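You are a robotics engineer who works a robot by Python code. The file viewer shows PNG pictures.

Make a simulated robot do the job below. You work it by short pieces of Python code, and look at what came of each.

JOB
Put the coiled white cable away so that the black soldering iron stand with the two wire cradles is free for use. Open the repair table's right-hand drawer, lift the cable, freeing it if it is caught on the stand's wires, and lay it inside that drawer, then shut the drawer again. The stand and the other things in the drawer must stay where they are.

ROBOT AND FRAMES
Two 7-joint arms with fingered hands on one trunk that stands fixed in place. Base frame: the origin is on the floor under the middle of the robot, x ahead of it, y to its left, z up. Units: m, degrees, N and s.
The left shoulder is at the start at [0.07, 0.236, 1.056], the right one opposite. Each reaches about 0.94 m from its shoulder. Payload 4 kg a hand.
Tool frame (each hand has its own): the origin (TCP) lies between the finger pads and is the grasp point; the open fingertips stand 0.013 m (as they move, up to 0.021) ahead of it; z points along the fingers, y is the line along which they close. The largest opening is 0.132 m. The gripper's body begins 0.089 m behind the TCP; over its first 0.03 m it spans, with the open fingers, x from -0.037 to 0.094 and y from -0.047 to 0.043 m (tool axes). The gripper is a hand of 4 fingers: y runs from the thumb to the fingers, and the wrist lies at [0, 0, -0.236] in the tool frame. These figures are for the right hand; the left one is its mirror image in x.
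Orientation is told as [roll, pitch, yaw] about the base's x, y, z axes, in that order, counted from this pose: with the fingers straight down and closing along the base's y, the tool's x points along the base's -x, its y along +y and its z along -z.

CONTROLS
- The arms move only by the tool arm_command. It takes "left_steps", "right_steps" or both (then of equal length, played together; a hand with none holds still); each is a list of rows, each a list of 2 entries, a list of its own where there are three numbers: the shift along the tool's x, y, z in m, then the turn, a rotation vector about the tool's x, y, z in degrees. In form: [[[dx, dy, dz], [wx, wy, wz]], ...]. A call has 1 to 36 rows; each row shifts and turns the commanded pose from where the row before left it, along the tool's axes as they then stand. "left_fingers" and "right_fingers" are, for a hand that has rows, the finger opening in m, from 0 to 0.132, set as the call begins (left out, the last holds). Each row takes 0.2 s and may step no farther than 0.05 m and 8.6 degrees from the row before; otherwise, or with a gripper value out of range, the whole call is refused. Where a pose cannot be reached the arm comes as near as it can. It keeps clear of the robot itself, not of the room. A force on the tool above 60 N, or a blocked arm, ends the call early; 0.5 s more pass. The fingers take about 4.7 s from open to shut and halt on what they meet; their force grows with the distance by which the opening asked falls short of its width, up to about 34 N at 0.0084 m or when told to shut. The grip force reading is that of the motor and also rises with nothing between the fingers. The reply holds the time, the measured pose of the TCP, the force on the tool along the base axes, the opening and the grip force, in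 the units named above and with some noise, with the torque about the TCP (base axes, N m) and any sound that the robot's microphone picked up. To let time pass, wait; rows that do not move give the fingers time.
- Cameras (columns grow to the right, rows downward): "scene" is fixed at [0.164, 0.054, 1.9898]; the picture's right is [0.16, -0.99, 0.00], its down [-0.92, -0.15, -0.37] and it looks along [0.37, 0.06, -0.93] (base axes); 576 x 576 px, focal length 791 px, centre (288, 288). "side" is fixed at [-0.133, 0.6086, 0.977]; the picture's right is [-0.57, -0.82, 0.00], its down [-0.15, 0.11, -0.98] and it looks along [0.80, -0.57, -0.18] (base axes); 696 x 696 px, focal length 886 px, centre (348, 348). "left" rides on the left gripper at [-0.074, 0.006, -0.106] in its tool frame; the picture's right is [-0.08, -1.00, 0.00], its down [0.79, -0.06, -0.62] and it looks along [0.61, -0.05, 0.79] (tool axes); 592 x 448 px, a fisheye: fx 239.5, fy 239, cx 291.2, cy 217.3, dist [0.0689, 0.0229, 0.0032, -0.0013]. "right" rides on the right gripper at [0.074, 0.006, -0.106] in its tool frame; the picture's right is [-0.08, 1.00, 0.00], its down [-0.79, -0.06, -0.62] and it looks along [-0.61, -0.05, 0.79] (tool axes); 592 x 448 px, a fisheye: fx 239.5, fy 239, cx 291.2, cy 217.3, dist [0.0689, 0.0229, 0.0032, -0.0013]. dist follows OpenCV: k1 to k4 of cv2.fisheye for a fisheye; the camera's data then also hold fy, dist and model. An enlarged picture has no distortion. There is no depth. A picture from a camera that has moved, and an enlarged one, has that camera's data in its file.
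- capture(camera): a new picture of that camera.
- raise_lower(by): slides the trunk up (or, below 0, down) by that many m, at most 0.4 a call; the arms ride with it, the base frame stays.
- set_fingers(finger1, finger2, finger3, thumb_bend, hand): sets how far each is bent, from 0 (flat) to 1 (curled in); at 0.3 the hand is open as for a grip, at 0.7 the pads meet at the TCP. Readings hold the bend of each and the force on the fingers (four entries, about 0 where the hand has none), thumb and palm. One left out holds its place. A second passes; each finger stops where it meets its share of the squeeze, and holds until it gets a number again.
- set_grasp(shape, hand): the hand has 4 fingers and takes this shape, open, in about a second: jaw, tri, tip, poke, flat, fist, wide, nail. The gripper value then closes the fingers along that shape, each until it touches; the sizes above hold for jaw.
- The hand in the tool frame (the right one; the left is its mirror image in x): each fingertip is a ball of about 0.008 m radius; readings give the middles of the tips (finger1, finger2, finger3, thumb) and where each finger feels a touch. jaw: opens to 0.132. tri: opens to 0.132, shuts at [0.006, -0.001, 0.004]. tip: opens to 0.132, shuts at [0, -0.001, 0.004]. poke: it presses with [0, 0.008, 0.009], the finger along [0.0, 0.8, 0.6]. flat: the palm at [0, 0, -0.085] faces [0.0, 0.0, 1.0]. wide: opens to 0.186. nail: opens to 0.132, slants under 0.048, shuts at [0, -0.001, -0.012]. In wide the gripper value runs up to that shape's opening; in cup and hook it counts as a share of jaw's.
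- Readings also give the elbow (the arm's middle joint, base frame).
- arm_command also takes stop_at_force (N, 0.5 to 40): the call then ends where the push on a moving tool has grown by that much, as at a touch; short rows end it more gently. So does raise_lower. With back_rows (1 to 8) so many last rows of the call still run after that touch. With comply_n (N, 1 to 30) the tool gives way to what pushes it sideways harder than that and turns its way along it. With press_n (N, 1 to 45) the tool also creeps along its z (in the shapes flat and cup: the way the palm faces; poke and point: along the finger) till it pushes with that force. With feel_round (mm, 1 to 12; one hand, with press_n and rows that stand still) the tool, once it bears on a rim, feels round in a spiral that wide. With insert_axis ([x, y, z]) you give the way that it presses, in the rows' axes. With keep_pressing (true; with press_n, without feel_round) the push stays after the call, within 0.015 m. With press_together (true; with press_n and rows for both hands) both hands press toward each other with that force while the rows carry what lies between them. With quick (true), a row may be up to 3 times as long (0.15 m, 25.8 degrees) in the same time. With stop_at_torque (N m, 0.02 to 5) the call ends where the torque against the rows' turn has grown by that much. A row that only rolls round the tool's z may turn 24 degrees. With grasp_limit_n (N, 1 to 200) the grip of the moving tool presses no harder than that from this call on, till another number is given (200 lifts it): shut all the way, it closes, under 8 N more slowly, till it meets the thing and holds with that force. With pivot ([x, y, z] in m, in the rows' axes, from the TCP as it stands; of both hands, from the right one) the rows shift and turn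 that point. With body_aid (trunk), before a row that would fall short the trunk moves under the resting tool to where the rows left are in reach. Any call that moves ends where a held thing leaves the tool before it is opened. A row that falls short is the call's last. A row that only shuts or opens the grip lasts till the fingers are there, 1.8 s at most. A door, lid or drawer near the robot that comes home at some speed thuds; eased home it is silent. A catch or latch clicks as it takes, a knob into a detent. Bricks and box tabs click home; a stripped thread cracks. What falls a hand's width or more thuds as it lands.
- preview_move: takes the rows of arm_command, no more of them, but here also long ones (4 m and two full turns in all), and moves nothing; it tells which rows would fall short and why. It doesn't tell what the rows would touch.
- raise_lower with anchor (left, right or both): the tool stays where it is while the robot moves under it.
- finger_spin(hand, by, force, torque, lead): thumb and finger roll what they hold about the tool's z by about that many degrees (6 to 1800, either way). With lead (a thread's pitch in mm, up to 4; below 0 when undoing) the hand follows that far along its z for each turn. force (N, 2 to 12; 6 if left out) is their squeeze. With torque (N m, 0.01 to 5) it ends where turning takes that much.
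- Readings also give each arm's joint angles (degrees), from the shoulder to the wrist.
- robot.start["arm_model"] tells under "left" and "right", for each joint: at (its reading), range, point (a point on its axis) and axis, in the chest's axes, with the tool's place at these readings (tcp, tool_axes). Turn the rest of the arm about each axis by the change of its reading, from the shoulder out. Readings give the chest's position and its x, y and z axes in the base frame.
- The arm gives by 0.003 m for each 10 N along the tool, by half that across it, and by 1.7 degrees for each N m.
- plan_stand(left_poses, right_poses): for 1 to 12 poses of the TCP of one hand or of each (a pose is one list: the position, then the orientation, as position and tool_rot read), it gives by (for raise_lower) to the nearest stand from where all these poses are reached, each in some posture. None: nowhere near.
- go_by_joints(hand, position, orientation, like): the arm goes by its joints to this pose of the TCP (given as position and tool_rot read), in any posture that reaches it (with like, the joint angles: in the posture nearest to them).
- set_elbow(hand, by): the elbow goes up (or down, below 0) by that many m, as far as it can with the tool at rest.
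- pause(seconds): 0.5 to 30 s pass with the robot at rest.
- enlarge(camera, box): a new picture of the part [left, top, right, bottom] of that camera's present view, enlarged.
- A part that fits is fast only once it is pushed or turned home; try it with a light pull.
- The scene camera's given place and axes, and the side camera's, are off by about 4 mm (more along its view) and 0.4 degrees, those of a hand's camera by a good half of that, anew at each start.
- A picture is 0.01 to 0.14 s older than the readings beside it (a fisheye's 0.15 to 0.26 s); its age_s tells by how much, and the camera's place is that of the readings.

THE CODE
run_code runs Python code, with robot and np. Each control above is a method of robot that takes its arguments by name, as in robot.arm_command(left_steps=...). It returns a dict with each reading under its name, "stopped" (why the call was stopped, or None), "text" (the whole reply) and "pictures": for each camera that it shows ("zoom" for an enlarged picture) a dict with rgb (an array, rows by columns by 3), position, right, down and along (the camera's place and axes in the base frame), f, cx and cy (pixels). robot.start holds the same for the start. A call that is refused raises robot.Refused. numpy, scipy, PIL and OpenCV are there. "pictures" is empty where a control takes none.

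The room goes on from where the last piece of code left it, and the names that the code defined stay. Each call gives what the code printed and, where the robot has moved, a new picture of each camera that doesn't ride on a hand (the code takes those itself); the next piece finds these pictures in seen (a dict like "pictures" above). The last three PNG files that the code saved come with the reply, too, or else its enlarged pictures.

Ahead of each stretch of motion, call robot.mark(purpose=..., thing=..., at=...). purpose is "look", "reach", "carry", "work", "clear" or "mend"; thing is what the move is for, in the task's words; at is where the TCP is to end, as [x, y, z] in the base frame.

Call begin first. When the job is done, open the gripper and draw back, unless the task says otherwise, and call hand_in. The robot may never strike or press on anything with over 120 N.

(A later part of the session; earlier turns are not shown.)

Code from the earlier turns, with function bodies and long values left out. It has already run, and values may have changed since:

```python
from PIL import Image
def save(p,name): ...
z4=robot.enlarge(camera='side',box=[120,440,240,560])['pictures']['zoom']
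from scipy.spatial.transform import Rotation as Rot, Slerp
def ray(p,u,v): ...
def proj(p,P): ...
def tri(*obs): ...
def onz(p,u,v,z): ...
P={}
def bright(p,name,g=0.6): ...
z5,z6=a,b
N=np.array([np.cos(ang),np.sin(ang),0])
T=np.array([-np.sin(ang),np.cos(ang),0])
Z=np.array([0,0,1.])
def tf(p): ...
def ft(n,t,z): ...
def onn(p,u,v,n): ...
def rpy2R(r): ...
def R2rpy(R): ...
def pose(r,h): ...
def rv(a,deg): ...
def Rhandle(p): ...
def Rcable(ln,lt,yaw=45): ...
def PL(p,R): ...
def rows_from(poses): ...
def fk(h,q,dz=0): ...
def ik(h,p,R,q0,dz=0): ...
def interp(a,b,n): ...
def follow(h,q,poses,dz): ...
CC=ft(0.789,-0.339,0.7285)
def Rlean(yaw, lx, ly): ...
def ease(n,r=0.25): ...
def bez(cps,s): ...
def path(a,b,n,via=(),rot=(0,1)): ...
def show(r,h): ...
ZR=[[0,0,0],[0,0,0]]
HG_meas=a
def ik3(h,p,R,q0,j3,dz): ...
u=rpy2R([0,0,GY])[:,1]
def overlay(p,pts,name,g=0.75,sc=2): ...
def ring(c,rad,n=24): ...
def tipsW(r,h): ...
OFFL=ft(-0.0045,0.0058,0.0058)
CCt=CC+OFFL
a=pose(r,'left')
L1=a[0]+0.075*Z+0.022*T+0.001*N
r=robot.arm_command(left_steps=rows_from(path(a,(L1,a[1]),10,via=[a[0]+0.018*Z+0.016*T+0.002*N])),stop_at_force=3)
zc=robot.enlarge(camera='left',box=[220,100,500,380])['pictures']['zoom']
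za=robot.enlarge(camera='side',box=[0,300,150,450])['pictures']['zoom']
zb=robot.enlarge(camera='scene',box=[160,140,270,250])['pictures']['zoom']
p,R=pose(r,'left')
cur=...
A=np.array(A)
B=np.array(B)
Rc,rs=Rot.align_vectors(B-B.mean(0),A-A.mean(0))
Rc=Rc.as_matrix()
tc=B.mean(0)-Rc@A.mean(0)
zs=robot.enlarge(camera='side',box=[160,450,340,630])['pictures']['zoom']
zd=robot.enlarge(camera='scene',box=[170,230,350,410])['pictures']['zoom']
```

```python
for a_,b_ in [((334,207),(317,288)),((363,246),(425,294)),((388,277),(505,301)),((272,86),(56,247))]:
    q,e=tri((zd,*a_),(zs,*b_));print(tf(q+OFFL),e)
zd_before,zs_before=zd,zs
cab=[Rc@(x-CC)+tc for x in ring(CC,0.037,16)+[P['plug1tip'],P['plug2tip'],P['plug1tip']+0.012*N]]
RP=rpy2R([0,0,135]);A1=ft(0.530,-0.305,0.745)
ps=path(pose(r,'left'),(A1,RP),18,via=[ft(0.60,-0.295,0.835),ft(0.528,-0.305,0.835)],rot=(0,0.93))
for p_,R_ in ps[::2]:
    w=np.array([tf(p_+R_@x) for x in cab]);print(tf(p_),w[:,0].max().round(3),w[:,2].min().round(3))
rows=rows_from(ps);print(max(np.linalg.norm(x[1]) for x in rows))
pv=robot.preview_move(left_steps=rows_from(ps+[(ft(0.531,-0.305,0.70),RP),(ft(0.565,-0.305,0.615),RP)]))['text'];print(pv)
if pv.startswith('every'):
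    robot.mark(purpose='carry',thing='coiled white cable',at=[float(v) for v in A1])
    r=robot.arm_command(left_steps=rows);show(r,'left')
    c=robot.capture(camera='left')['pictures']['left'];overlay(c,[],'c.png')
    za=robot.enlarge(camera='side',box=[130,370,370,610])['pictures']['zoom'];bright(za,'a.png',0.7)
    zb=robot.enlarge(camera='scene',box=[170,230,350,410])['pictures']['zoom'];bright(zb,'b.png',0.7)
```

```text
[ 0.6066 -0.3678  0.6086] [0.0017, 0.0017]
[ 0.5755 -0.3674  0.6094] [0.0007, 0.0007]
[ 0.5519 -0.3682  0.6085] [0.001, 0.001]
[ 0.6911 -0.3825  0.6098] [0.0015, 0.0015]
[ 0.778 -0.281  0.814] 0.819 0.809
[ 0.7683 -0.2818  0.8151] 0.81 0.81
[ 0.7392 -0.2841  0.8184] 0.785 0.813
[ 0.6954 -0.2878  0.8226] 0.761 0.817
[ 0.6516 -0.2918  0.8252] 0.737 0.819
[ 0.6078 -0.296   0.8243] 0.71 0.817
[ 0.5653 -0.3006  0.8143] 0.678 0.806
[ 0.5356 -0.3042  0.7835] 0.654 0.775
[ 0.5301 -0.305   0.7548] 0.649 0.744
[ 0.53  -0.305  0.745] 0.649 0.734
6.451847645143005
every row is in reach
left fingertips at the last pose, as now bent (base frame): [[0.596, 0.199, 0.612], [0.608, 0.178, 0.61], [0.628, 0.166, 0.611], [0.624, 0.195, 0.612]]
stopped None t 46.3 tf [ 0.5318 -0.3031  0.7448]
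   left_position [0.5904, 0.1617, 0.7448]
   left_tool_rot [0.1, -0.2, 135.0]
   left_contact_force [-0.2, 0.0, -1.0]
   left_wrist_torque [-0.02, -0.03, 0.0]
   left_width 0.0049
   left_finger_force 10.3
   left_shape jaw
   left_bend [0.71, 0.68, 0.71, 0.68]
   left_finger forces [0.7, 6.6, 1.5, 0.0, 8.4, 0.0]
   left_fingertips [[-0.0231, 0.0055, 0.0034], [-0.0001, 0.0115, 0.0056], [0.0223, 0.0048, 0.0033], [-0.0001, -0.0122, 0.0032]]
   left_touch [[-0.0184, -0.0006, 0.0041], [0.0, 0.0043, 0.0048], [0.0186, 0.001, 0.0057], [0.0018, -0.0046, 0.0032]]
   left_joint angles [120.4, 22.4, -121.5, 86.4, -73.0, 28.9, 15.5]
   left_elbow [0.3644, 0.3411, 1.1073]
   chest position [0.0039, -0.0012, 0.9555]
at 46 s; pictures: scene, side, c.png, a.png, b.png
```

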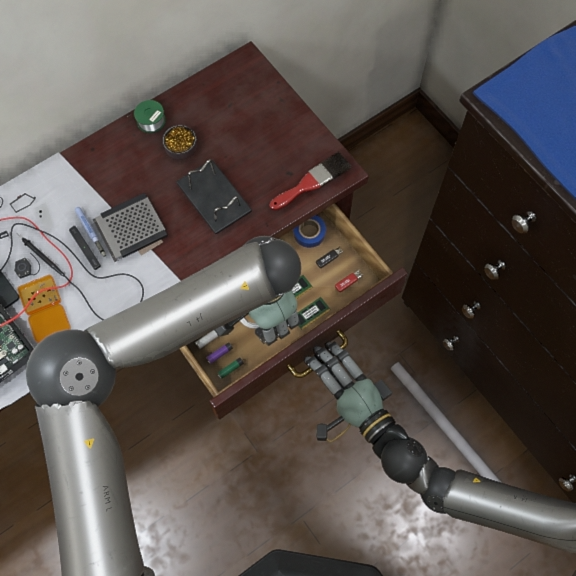

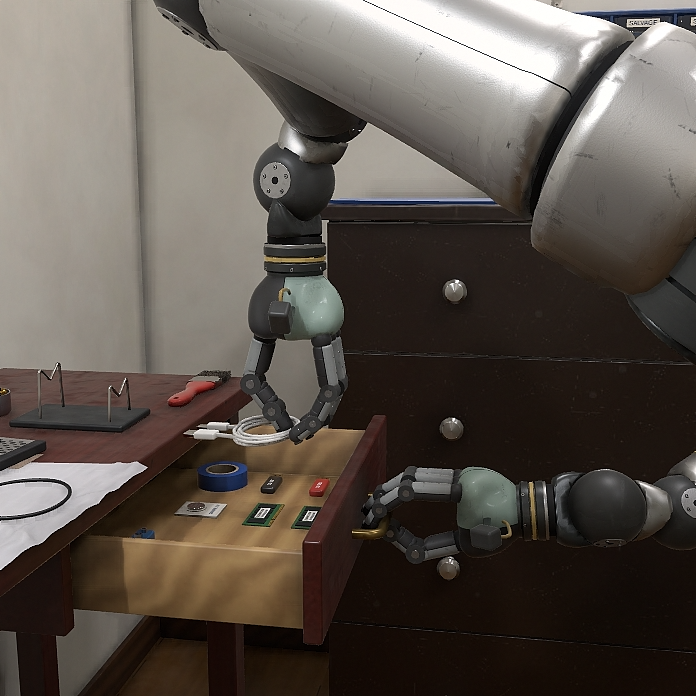

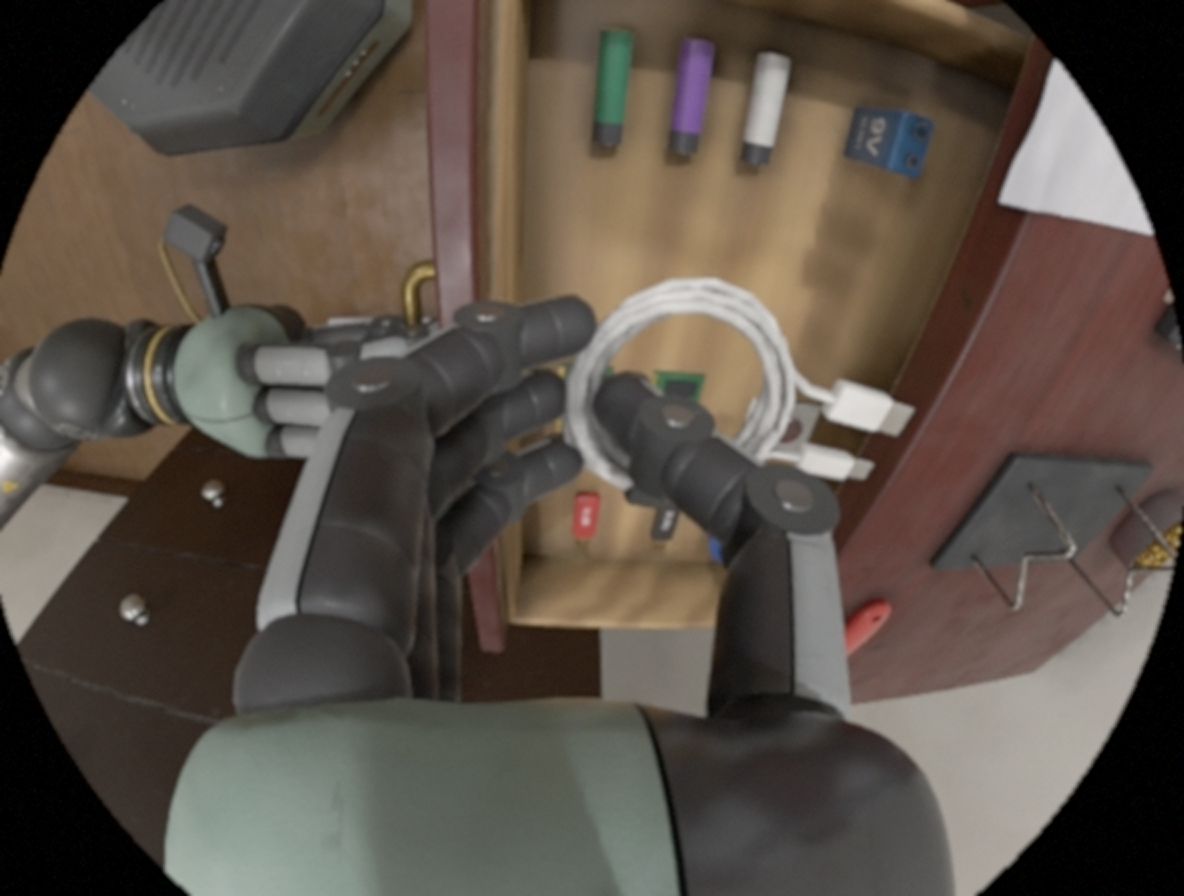

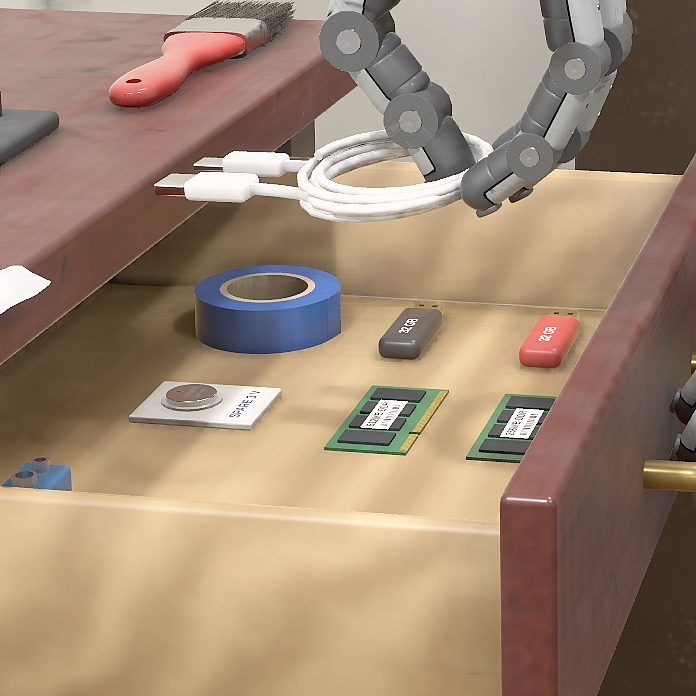

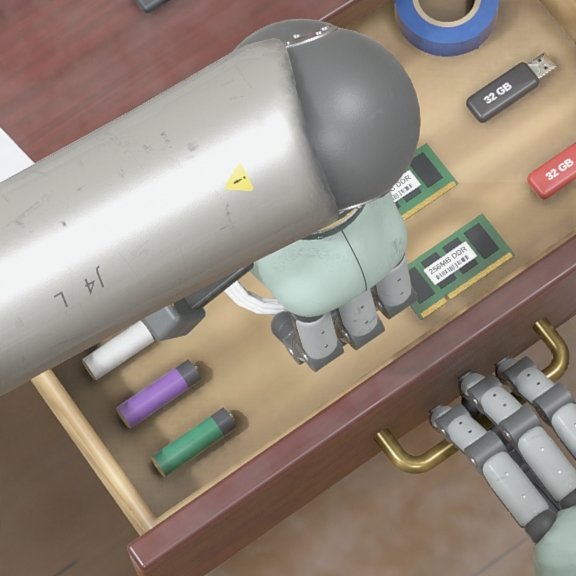

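```python
for nm,uv,z_ in [('table top edge',(1020,232),0.72),('table top edge2',(935,400),0.72),('table lower edge',(960,260),0.697),('front inner top',(470,150),0.686),('inner wall top',(513,150),0.668),('inner wall foot',(523,150),0.608),('bat',(607,147),0.614),('bat',(757,165),0.614),('ram',(656,372),0.609)]:
    print(nm,tf(onz(c,uv[0]/2,uv[1]/2,z_)))
p,R=pose(r,'left')
print('plug',tf(onz(c,914/2,404/2,p[2]-0.007)))
def ont(p,u,v,t):
    o,d=ray(p,u,v);return o+d*(t-o@T)/(d@T)
print('side wall top',tf(ont(za,490,524,-0.168)+OFFL),'front top',tf(ont(za,505,497,-0.158)+OFFL))
print('table underside',tf(onn(z5,597,108,0.665)+OFFL),tf(onn(z5,597,68,0.665)+OFFL))
```

```text
table top edge [ 0.6688 -0.2378  0.72  ]
table top edge2 [ 0.6661 -0.3043  0.72  ]
table lower edge [ 0.6699 -0.2558  0.697 ]
front inner top [ 0.4917 -0.2441  0.686 ]
inner wall top [ 0.5034 -0.2454  0.668 ]
inner wall foot [ 0.5005 -0.2504  0.608 ]
bat [ 0.5394 -0.2461  0.614 ]
bat [ 0.611  -0.2451  0.614 ]
ram [ 0.5804 -0.3671  0.609 ]
plug [ 0.6393 -0.2965  0.7378]
side wall top [ 0.4952 -0.1622  0.6744] front top [ 0.4883 -0.1522  0.6875]
table underside [ 0.6605 -0.6226  0.6917] [ 0.6605 -0.6242  0.7158]
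at 46 s; pictures: none, as the robot has not moved
```

```python
PP=ft(0.575,-0.305,0.620)
ps=path(pose(r,'left'),(PP,RP),16,via=[ft(0.527,-0.304,0.663),ft(0.575,-0.305,0.675)])
robot.mark(purpose='carry',thing='coiled white cable',at=[float(v) for v in PP])
r=robot.arm_command(left_steps=rows_from(ps),stop_at_force=2.5);show(r,'left')
c=robot.capture(camera='left')['pictures']['left'];overlay(c,[],'c.png')
za=robot.enlarge(camera='side',box=[130,370,370,610])['pictures']['zoom'];bright(za,'a.png',0.7)
```

```text
stopped stopped in row 16 (left hand): the force on the tool changed by as much as was asked; the commanded pose now lies on the row's line, as far along as the tool got t 52.6 tf [ 0.5752 -0.3067  0.6242]
   left_position [0.6236, 0.1899, 0.6242]
   left_tool_rot [-0.3, 0.0, 135.5]
   left_contact_force [0.6, -0.3, -0.3]
   left_wrist_torque [0.0, 0.01, 0.03]
   left_width 0.0046
   left_finger_force 9.8
   left_shape jaw
   left_bend [0.71, 0.68, 0.71, 0.68]
   left_finger forces [0.8, 7.2, 1.2, 0.0, 8.6, 0.1]
   left_fingertips [[-0.0231, 0.0055, 0.0034], [-0.0001, 0.0115, 0.0056], [0.0223, 0.0048, 0.0033], [-0.0001, -0.0122, 0.0032]]
   left_touch [[-0.0195, -0.0013, 0.0039], [-0.0003, 0.0063, 0.0064], [0.0198, 0.0003, 0.0049], [0.0004, -0.0053, 0.0031]]
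   left_joint angles [107.9, 21.7, -126.6, 78.4, -63.7, 21.6, 11.8]
   left_elbow [0.391, 0.3389, 1.0374]
   chest position [0.004, -0.0012, 0.9551]
at 53 s; pictures: scene, side, c.png, a.png
```

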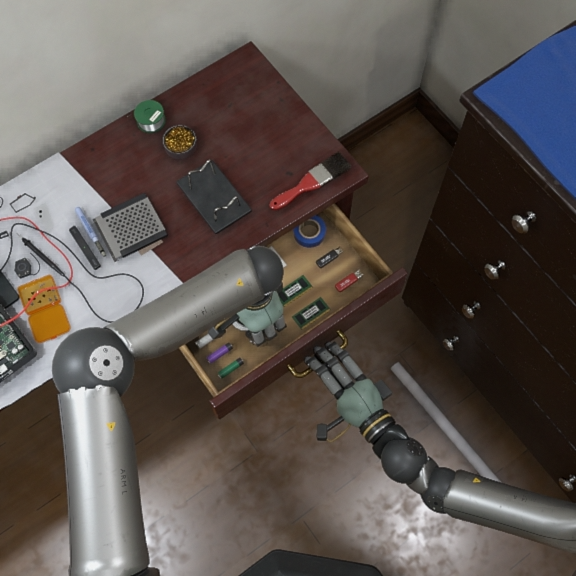

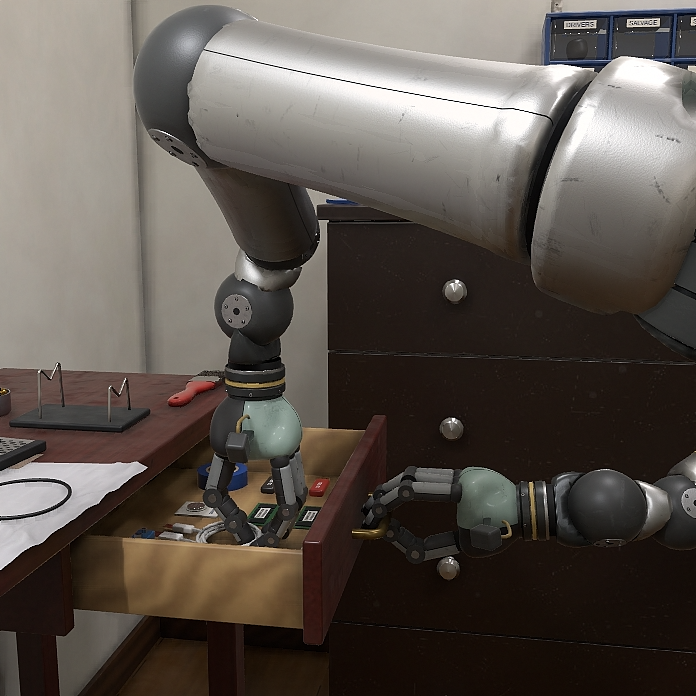

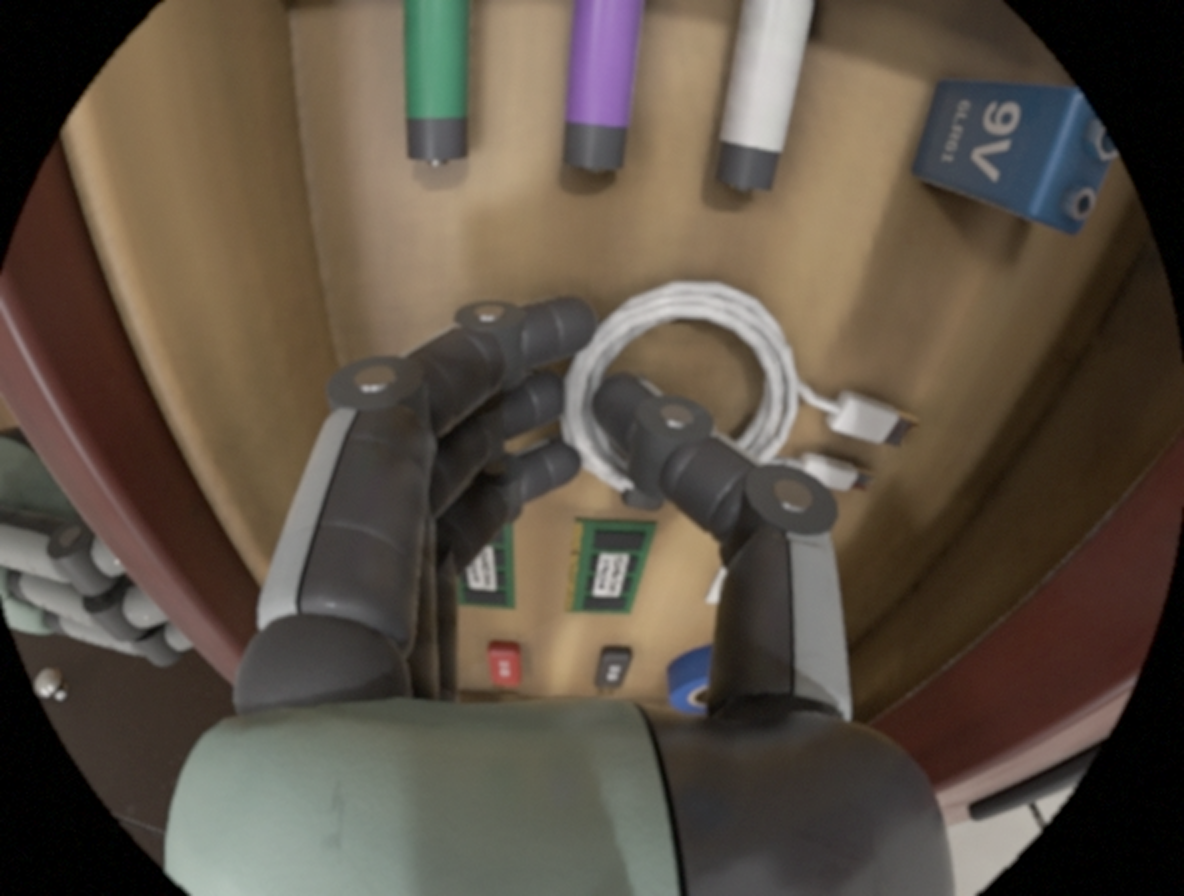

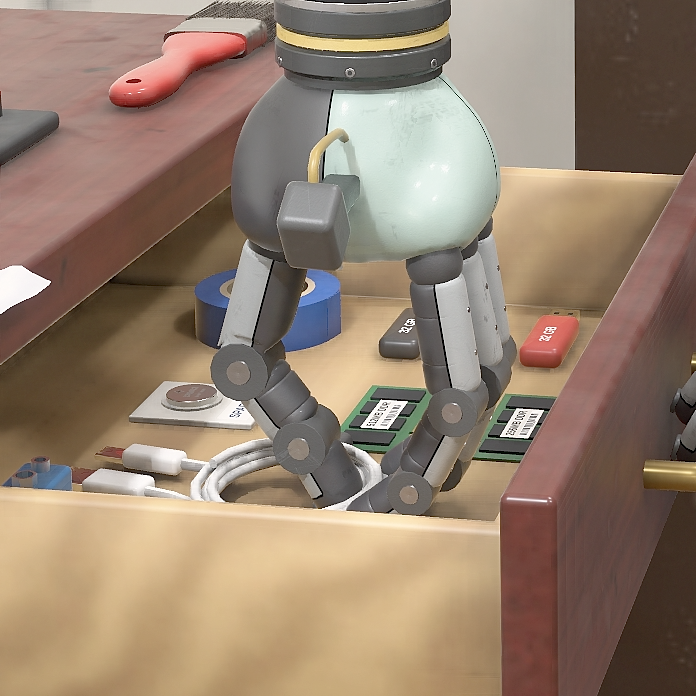

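```python
LE=ft(0.58,-0.17,0.85)
robot.mark(purpose='clear',thing='coiled white cable',at=[float(v) for v in LE])
r=robot.arm_command(left_steps=[ZR],left_fingers=0.03);print(r['stopped'],r['left_width'],r['left_finger forces'],r['left_contact_force'])
if r['left_width']>0.024 and max(r['left_finger forces'][3:])<0.8:
    a=pose(r,'left')
    r=robot.arm_command(left_steps=rows_from(path(a,(LE,RP),12,via=[a[0]+0.12*Z,a[0]+0.22*Z])));show(r,'left')
c=robot.capture(camera='left')['pictures']['left'];save(c,'c.png')
za=robot.enlarge(camera='side',box=[280,450,440,610])['pictures']['zoom'];bright(za,'a.png',0.7)
zb=robot.enlarge(camera='scene',box=[170,230,350,410])['pictures']['zoom'];bright(zb,'b.png',0.7)
```

```text
None 0.0307 [0.1, 0.3, 0.3, 0.0, 0.0, 0.0] [0.4, 1.2, 0.0]
stopped None t 57.0 tf [ 0.5796 -0.1688  0.85  ]
   left_position [0.5292, 0.2905, 0.85]
   left_tool_rot [-0.2, 0.1, 134.9]
   left_contact_force [0.4, 0.5, 0.0]
   left_wrist_torque [-0.03, -0.04, 0.02]
   left_width 0.0302
   left_finger_force 0.1
   left_shape jaw
   left_bend [0.61, 0.61, 0.61, 0.61]
   left_finger forces [0.0, 0.0, 0.1, 0.0, 0.0, 0.2]
   left_fingertips [[-0.0234, 0.0231, 0.0049], [-0.0002, 0.0231, 0.005], [0.0227, 0.022, 0.004], [-0.0004, -0.0257, 0.0038]]
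   left_joint angles [143.1, 37.1, -133.9, 98.2, -77.9, 38.0, 4.0]
   left_elbow [0.2606, 0.4268, 1.1725]
   chest position [0.0035, -0.0008, 0.9551]
at 57 s; pictures: scene, side, c.png, a.png, b.png
```

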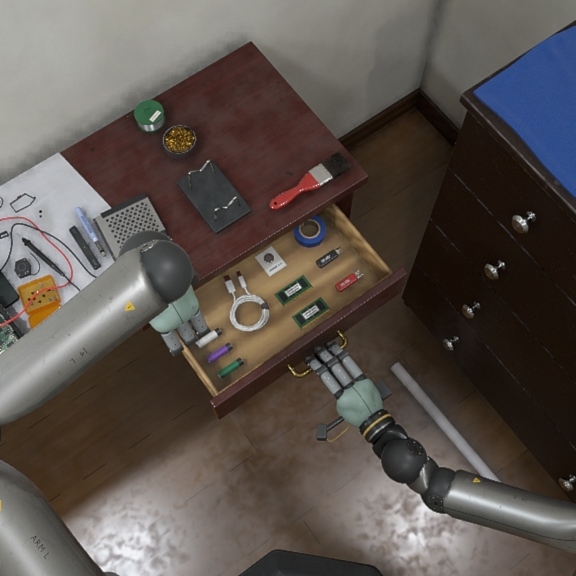

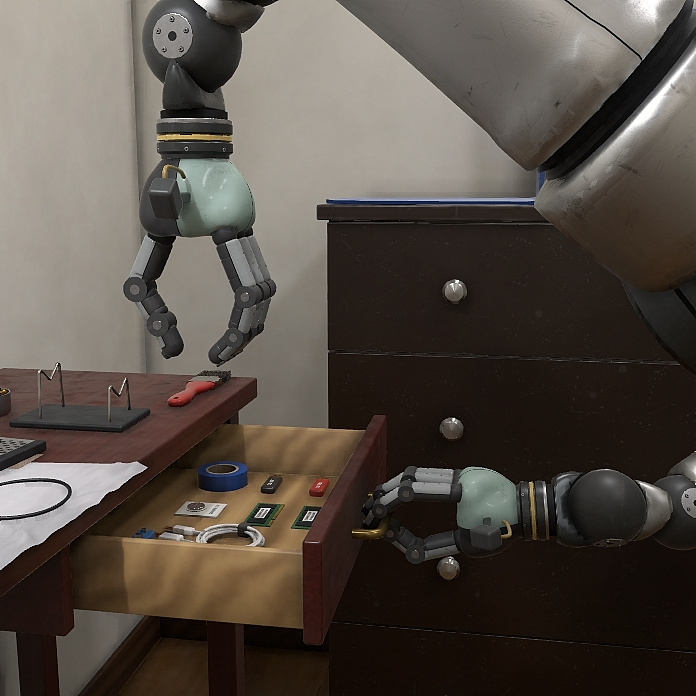

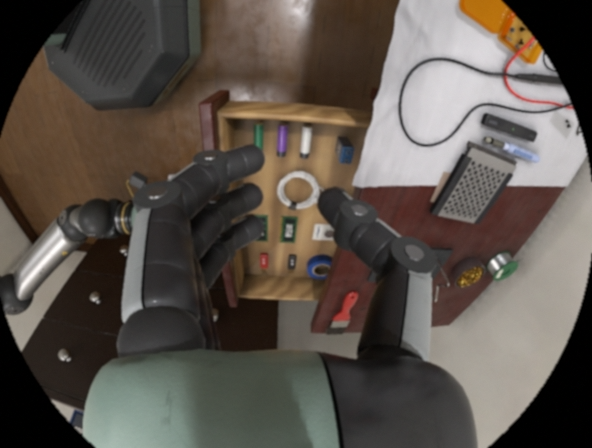

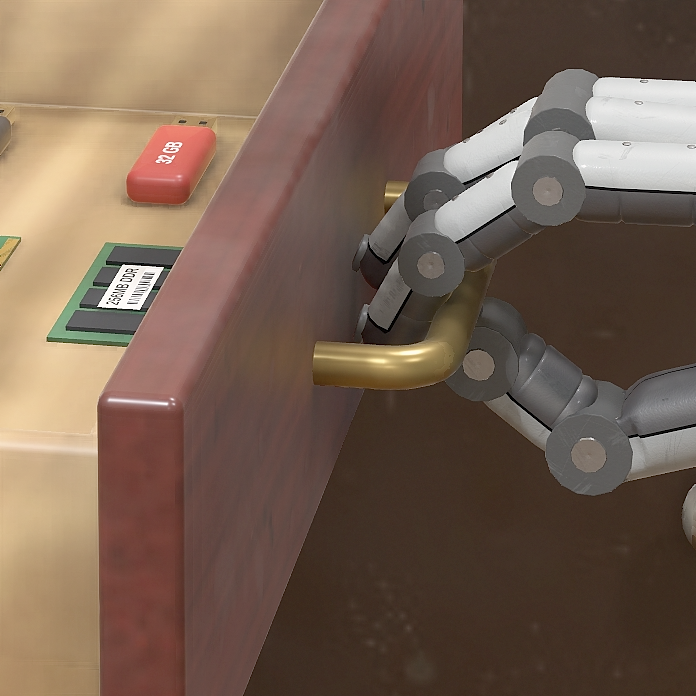

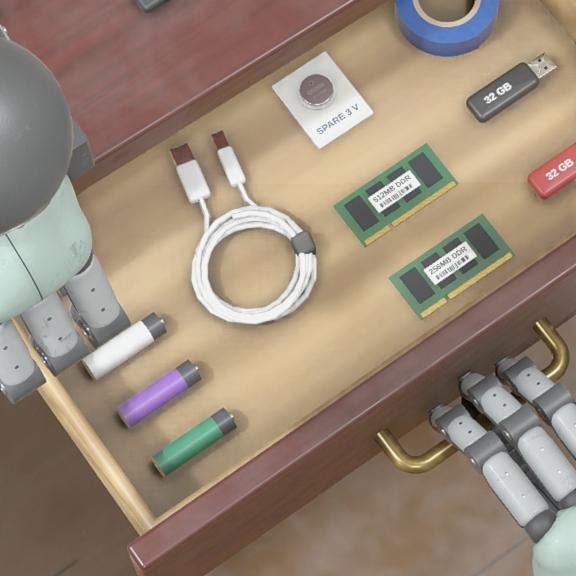

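```python
a=pose(r,'right');dirn=HG_meas[0]-a[0];dirn[2]=0;dirn/=np.linalg.norm(dirn)
t1=a[0]+dirn*(0.655-a[0]@N);t2=a[0]+dirn*(0.683-a[0]@N)
robot.mark(purpose='work',thing="repair table's right-hand drawer",at=[float(v) for v in a[0]+dirn*(0.676-a[0]@N)])
r=robot.arm_command(right_steps=rows_from(path(a,(t1,a[1]),20)),comply_n=6);show(r,'right')
print([l for l in r['text'].split('\n') if not l.startswith(('left','right'))])
if not r['stopped'] and np.linalg.norm(r['right_contact_force'])<12:
    a=pose(r,'right')
    r=robot.arm_command(right_steps=rows_from([a]+interp(a,(a[0]+dirn*(0.683-a[0]@N),a[1]),10)),stop_at_force=7);show(r,'right')
    print([l for l in r['text'].split('\n') if not l.startswith(('left','right'))])
za=robot.enlarge(camera='side',box=[120,440,240,560])['pictures']['zoom'];save(za,'a.png')
```

```text
stopped None t 61.4 tf [ 0.6547 -0.361   0.6317]
   right_position [0.7182, 0.2077, 0.6317]
   right_tool_rot [84.1, -0.1, -45.1]
   right_contact_force [-1.4, -2.7, 0.9]
   right_wrist_torque [0.08, -0.06, 0.01]
   right_width 0.0001
   right_finger_force 22.4
   right_shape jaw
   right_bend [0.74, 0.7, 0.74, 0.73]
   right_finger forces [3.2, 0.0, 3.3, 0.0, 0.0, 0.1]
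   right_fingertips [[0.0239, -0.0006, 0.0017], [0.0005, 0.0086, 0.0049], [-0.0234, -0.0001, 0.0033], [0.0004, -0.0041, 0.0013]]
   right_touch [[0.0231, 0.0039, -0.009], None, [-0.023, 0.0046, -0.0075], None]
   right_joint angles [58.6, 6.1, -95.3, 63.9, 21.1, -11.1, 66.5]
   right_elbow [0.366, -0.2453, 0.7687]
   chest position [0.0032, 0.0009, 0.9553]
['time_s: 61.4', 'trunk travel left (down, up): [-0.435, 0.505]', 'chest position: [0.0032, 0.0009, 0.9553]', 'chest axes: [[1.0, 0.0, -0.0036], [0.0, 1.0, -0.0009], [0.0036, 0.0009, 1.0]]']
stopped stopped in row 9 (right hand): the force on the tool changed by as much as was asked; the commanded pose now lies on the row's line, as far along as the tool got t 63.7 tf [ 0.6747 -0.3613  0.6323]
   right_position [0.7325, 0.2216, 0.6323]
   right_tool_rot [84.1, -0.1, -45.1]
   right_contact_force [0.0, -2.3, 0.6]
   right_wrist_torque [0.07, -0.03, 0.01]
   right_width 0.0001
   right_finger_force 21.8
   right_shape jaw
   right_bend [0.74, 0.7, 0.74, 0.73]
   right_finger forces [3.4, 0.0, 3.6, 0.0, 0.0, 0.1]
   right_fingertips [[0.0239, -0.0006, 0.0017], [0.0005, 0.0086, 0.0049], [-0.0234, -0.0001, 0.0033], [0.0004, -0.0041, 0.0013]]
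   right_touch [[0.0226, 0.0039, -0.0094], None, [-0.0233, 0.0042, -0.0078], None]
   right_joint angles [58.7, 2.8, -94.3, 58.4, 19.9, -8.9, 67.1]
   right_elbow [0.3688, -0.2215, 0.7704]
   chest position [0.0034, 0.0011, 0.9553]
['time_s: 63.7', 'trunk travel left (down, up): [-0.434, 0.506]', 'chest position: [0.0034, 0.0011, 0.9553]', 'chest axes: [[1.0, 0.0002, -0.0037], [-0.0002, 1.0, -0.0011], [0.0037, 0.0011, 1.0]]', 'heard: thud', "stopped in row 9 (right hand): the force on the tool changed by as much as was asked; the commanded pose now lies on the row's line, as far along as the tool got"]
at 64 s; pictures: scene, side, a.png
```

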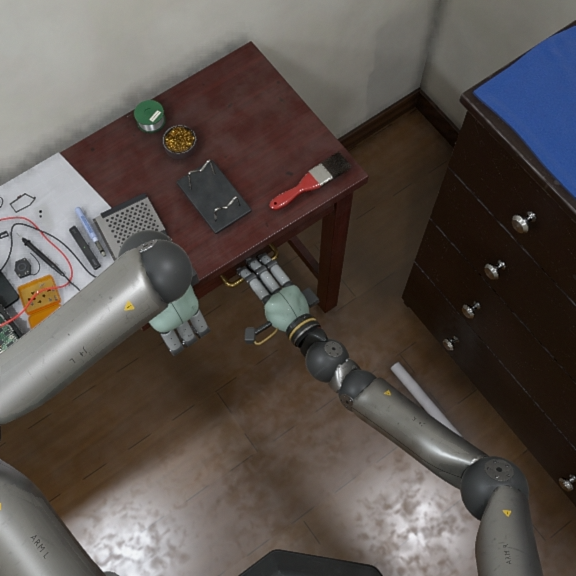

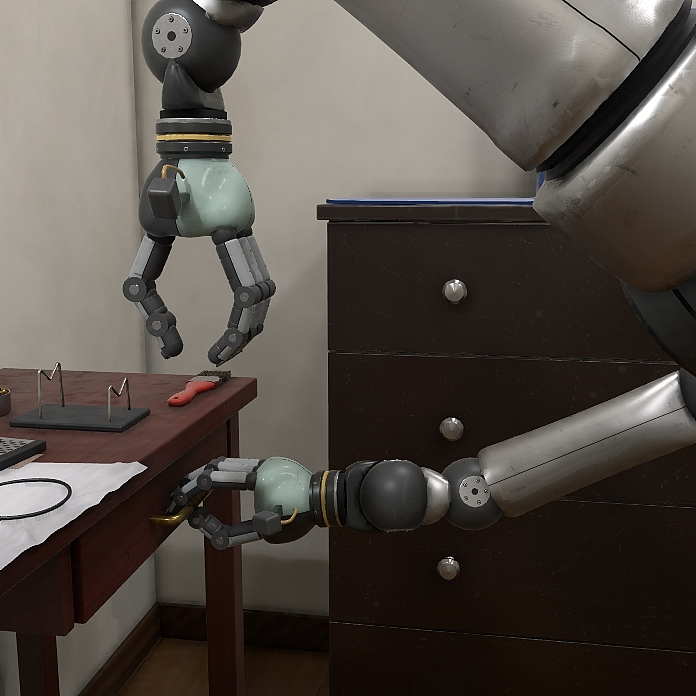

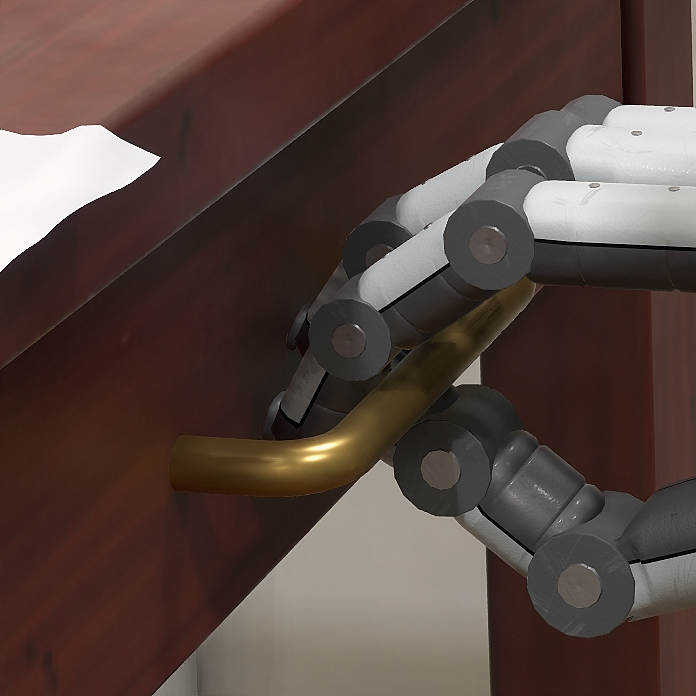

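```python
a=pose(r,'right');RE=a[0]-0.16*N+0.05*Z
robot.mark(purpose='clear',thing="handle of the repair table's right-hand drawer",at=[float(v) for v in RE])
r=robot.arm_command(right_steps=[ZR]+rows_from([a]+interp(a,(a[0]-0.005*N,a[1]),6)),right_fingers=0.036);show(r,'right')
if r['right_width']>0.028 and not r['stopped']:
    a=pose(r,'right')
    rows=rows_from(path(a,(RE,a[1]),17,via=[a[0]-0.11*N]))
    r=robot.arm_command(right_steps=rows,right_fingers=0.132,left_steps=[ZR]*len(rows),left_fingers=0.132);show(r,'right');print(r['left_width'])
    print([l for l in r['text'].split('\n') if not l.startswith(('left','right'))])
za=robot.enlarge(camera='side',box=[120,440,240,560])['pictures']['zoom']
Image.fromarray(np.hstack([z4['rgb'],za['rgb']])).save('a.png')
zb=robot.enlarge(camera='scene',box=[110,80,390,360])['pictures']['zoom']
Image.fromarray(np.hstack([z6['rgb'],zb['rgb']])).save('b.png')
```

```text
stopped None t 66.4 tf [ 0.671  -0.3594  0.6311]
   right_position [0.7286, 0.2203, 0.6311]
   right_tool_rot [84.0, -0.1, -45.1]
   right_contact_force [-0.3, 0.1, 0.1]
   right_wrist_torque [0.03, -0.03, -0.01]
   right_width 0.0361
   right_finger_force 0.1
   right_shape jaw
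   right_bend [0.59, 0.58, 0.59, 0.59]
   right_finger forces [0.0, 0.0, 0.0, 0.0, 0.1, 0.0]
   right_fingertips [[0.0223, 0.0257, 0.005], [0.0, 0.0272, 0.0065], [-0.0228, 0.0268, 0.005], [-0.0003, -0.0271, 0.0049]]
   right_joint angles [58.5, 3.5, -94.4, 59.5, 20.0, -9.4, 66.8]
   right_elbow [0.3649, -0.2256, 0.7712]
   chest position [0.0036, 0.0013, 0.9553]
stopped None t 70.0 tf [ 0.5122 -0.3623  0.6823]
   right_position [0.6184, 0.106, 0.6823]
   right_tool_rot [83.9, -0.1, -45.1]
   right_contact_force [0.7, 1.1, 0.0]
   right_wrist_torque [-0.05, 0.02, 0.0]
   right_width 0.132
   right_finger_force 0.0
   right_shape jaw
   right_bend [0.3, 0.3, 0.3, 0.3]
   right_finger forces [0.0, 0.0, 0.0, 0.0, 0.0, 0.0]
   right_fingertips [[0.0229, 0.0741, 0.0039], [0.0006, 0.0745, 0.0048], [-0.023, 0.0738, 0.0043], [0.0001, -0.0752, 0.0039]]
   right_joint angles [58.7, 30.7, -97.0, 103.0, 25.3, -23.7, 58.2]
   right_elbow [0.3354, -0.3849, 0.7895]
   chest position [0.0038, -0.0002, 0.9556]
0.132
['time_s: 70.0', 'trunk travel left (down, up): [-0.434, 0.506]', 'chest position: [0.0038, -0.0002, 0.9556]', 'chest axes: [[1.0, 0.0, -0.0035], [0.0, 1.0, -0.0006], [0.0035, 0.0006, 1.0]]']
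at 70 s; pictures: scene, side, a.png, b.png
```

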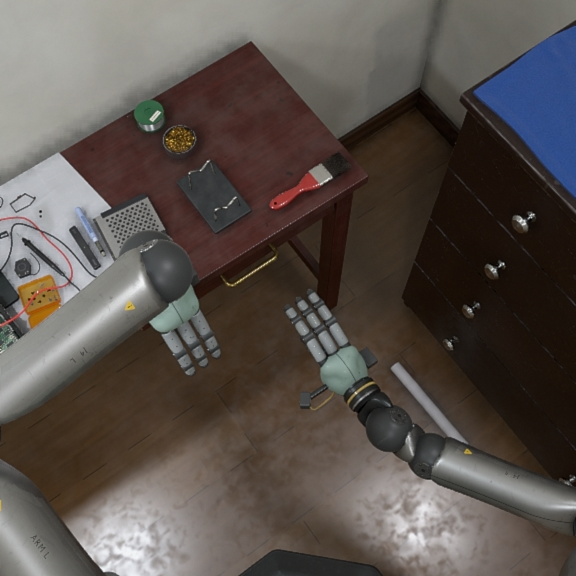

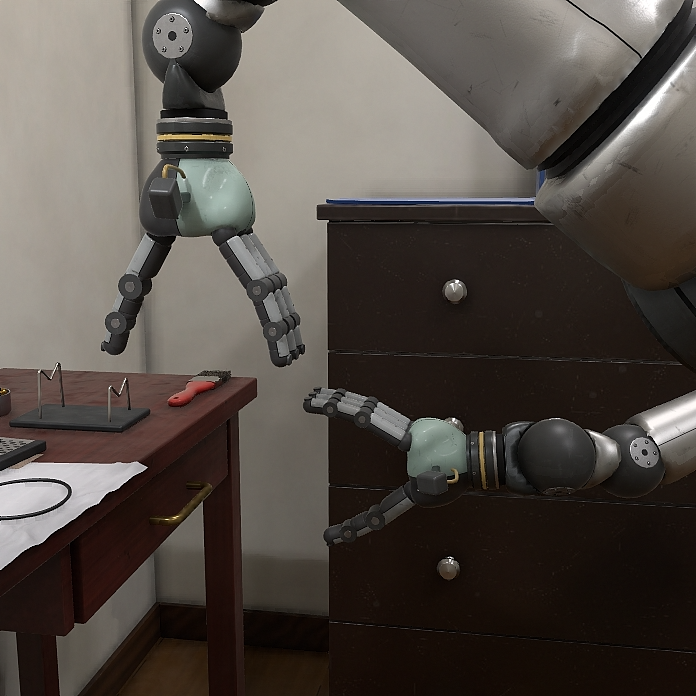

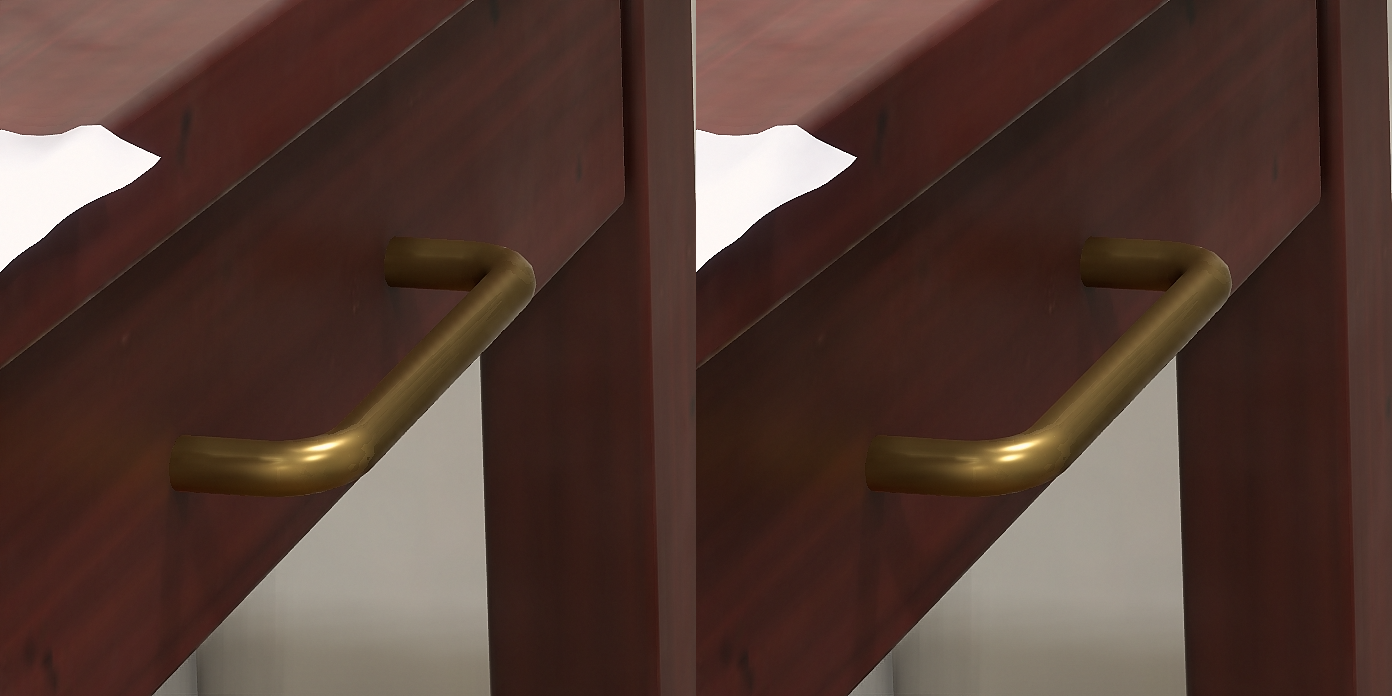

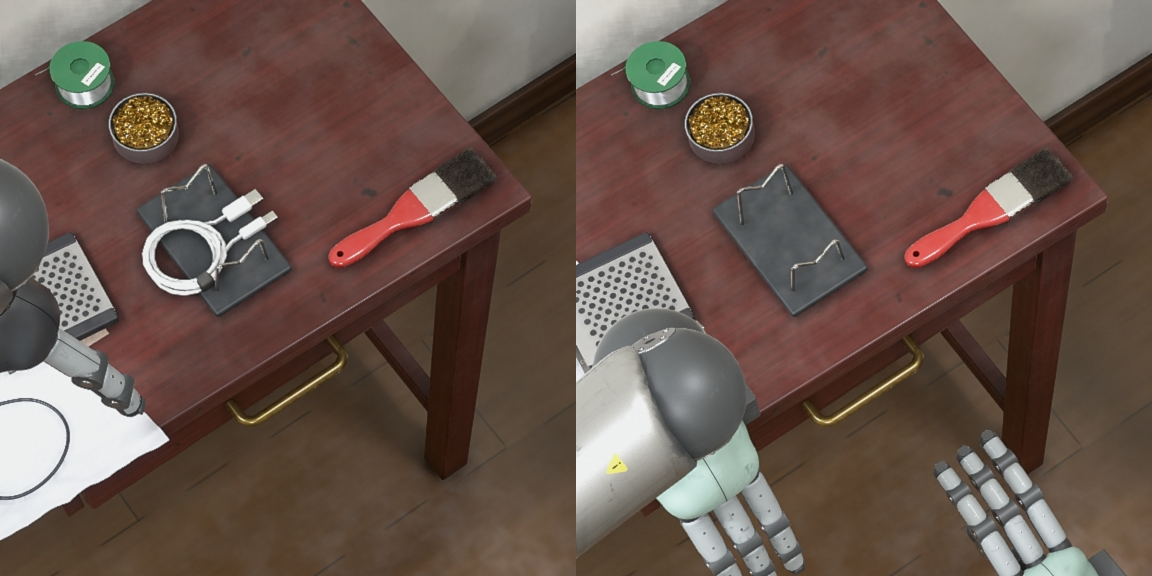

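Request:
hand_in()

```text
Handed in.
```

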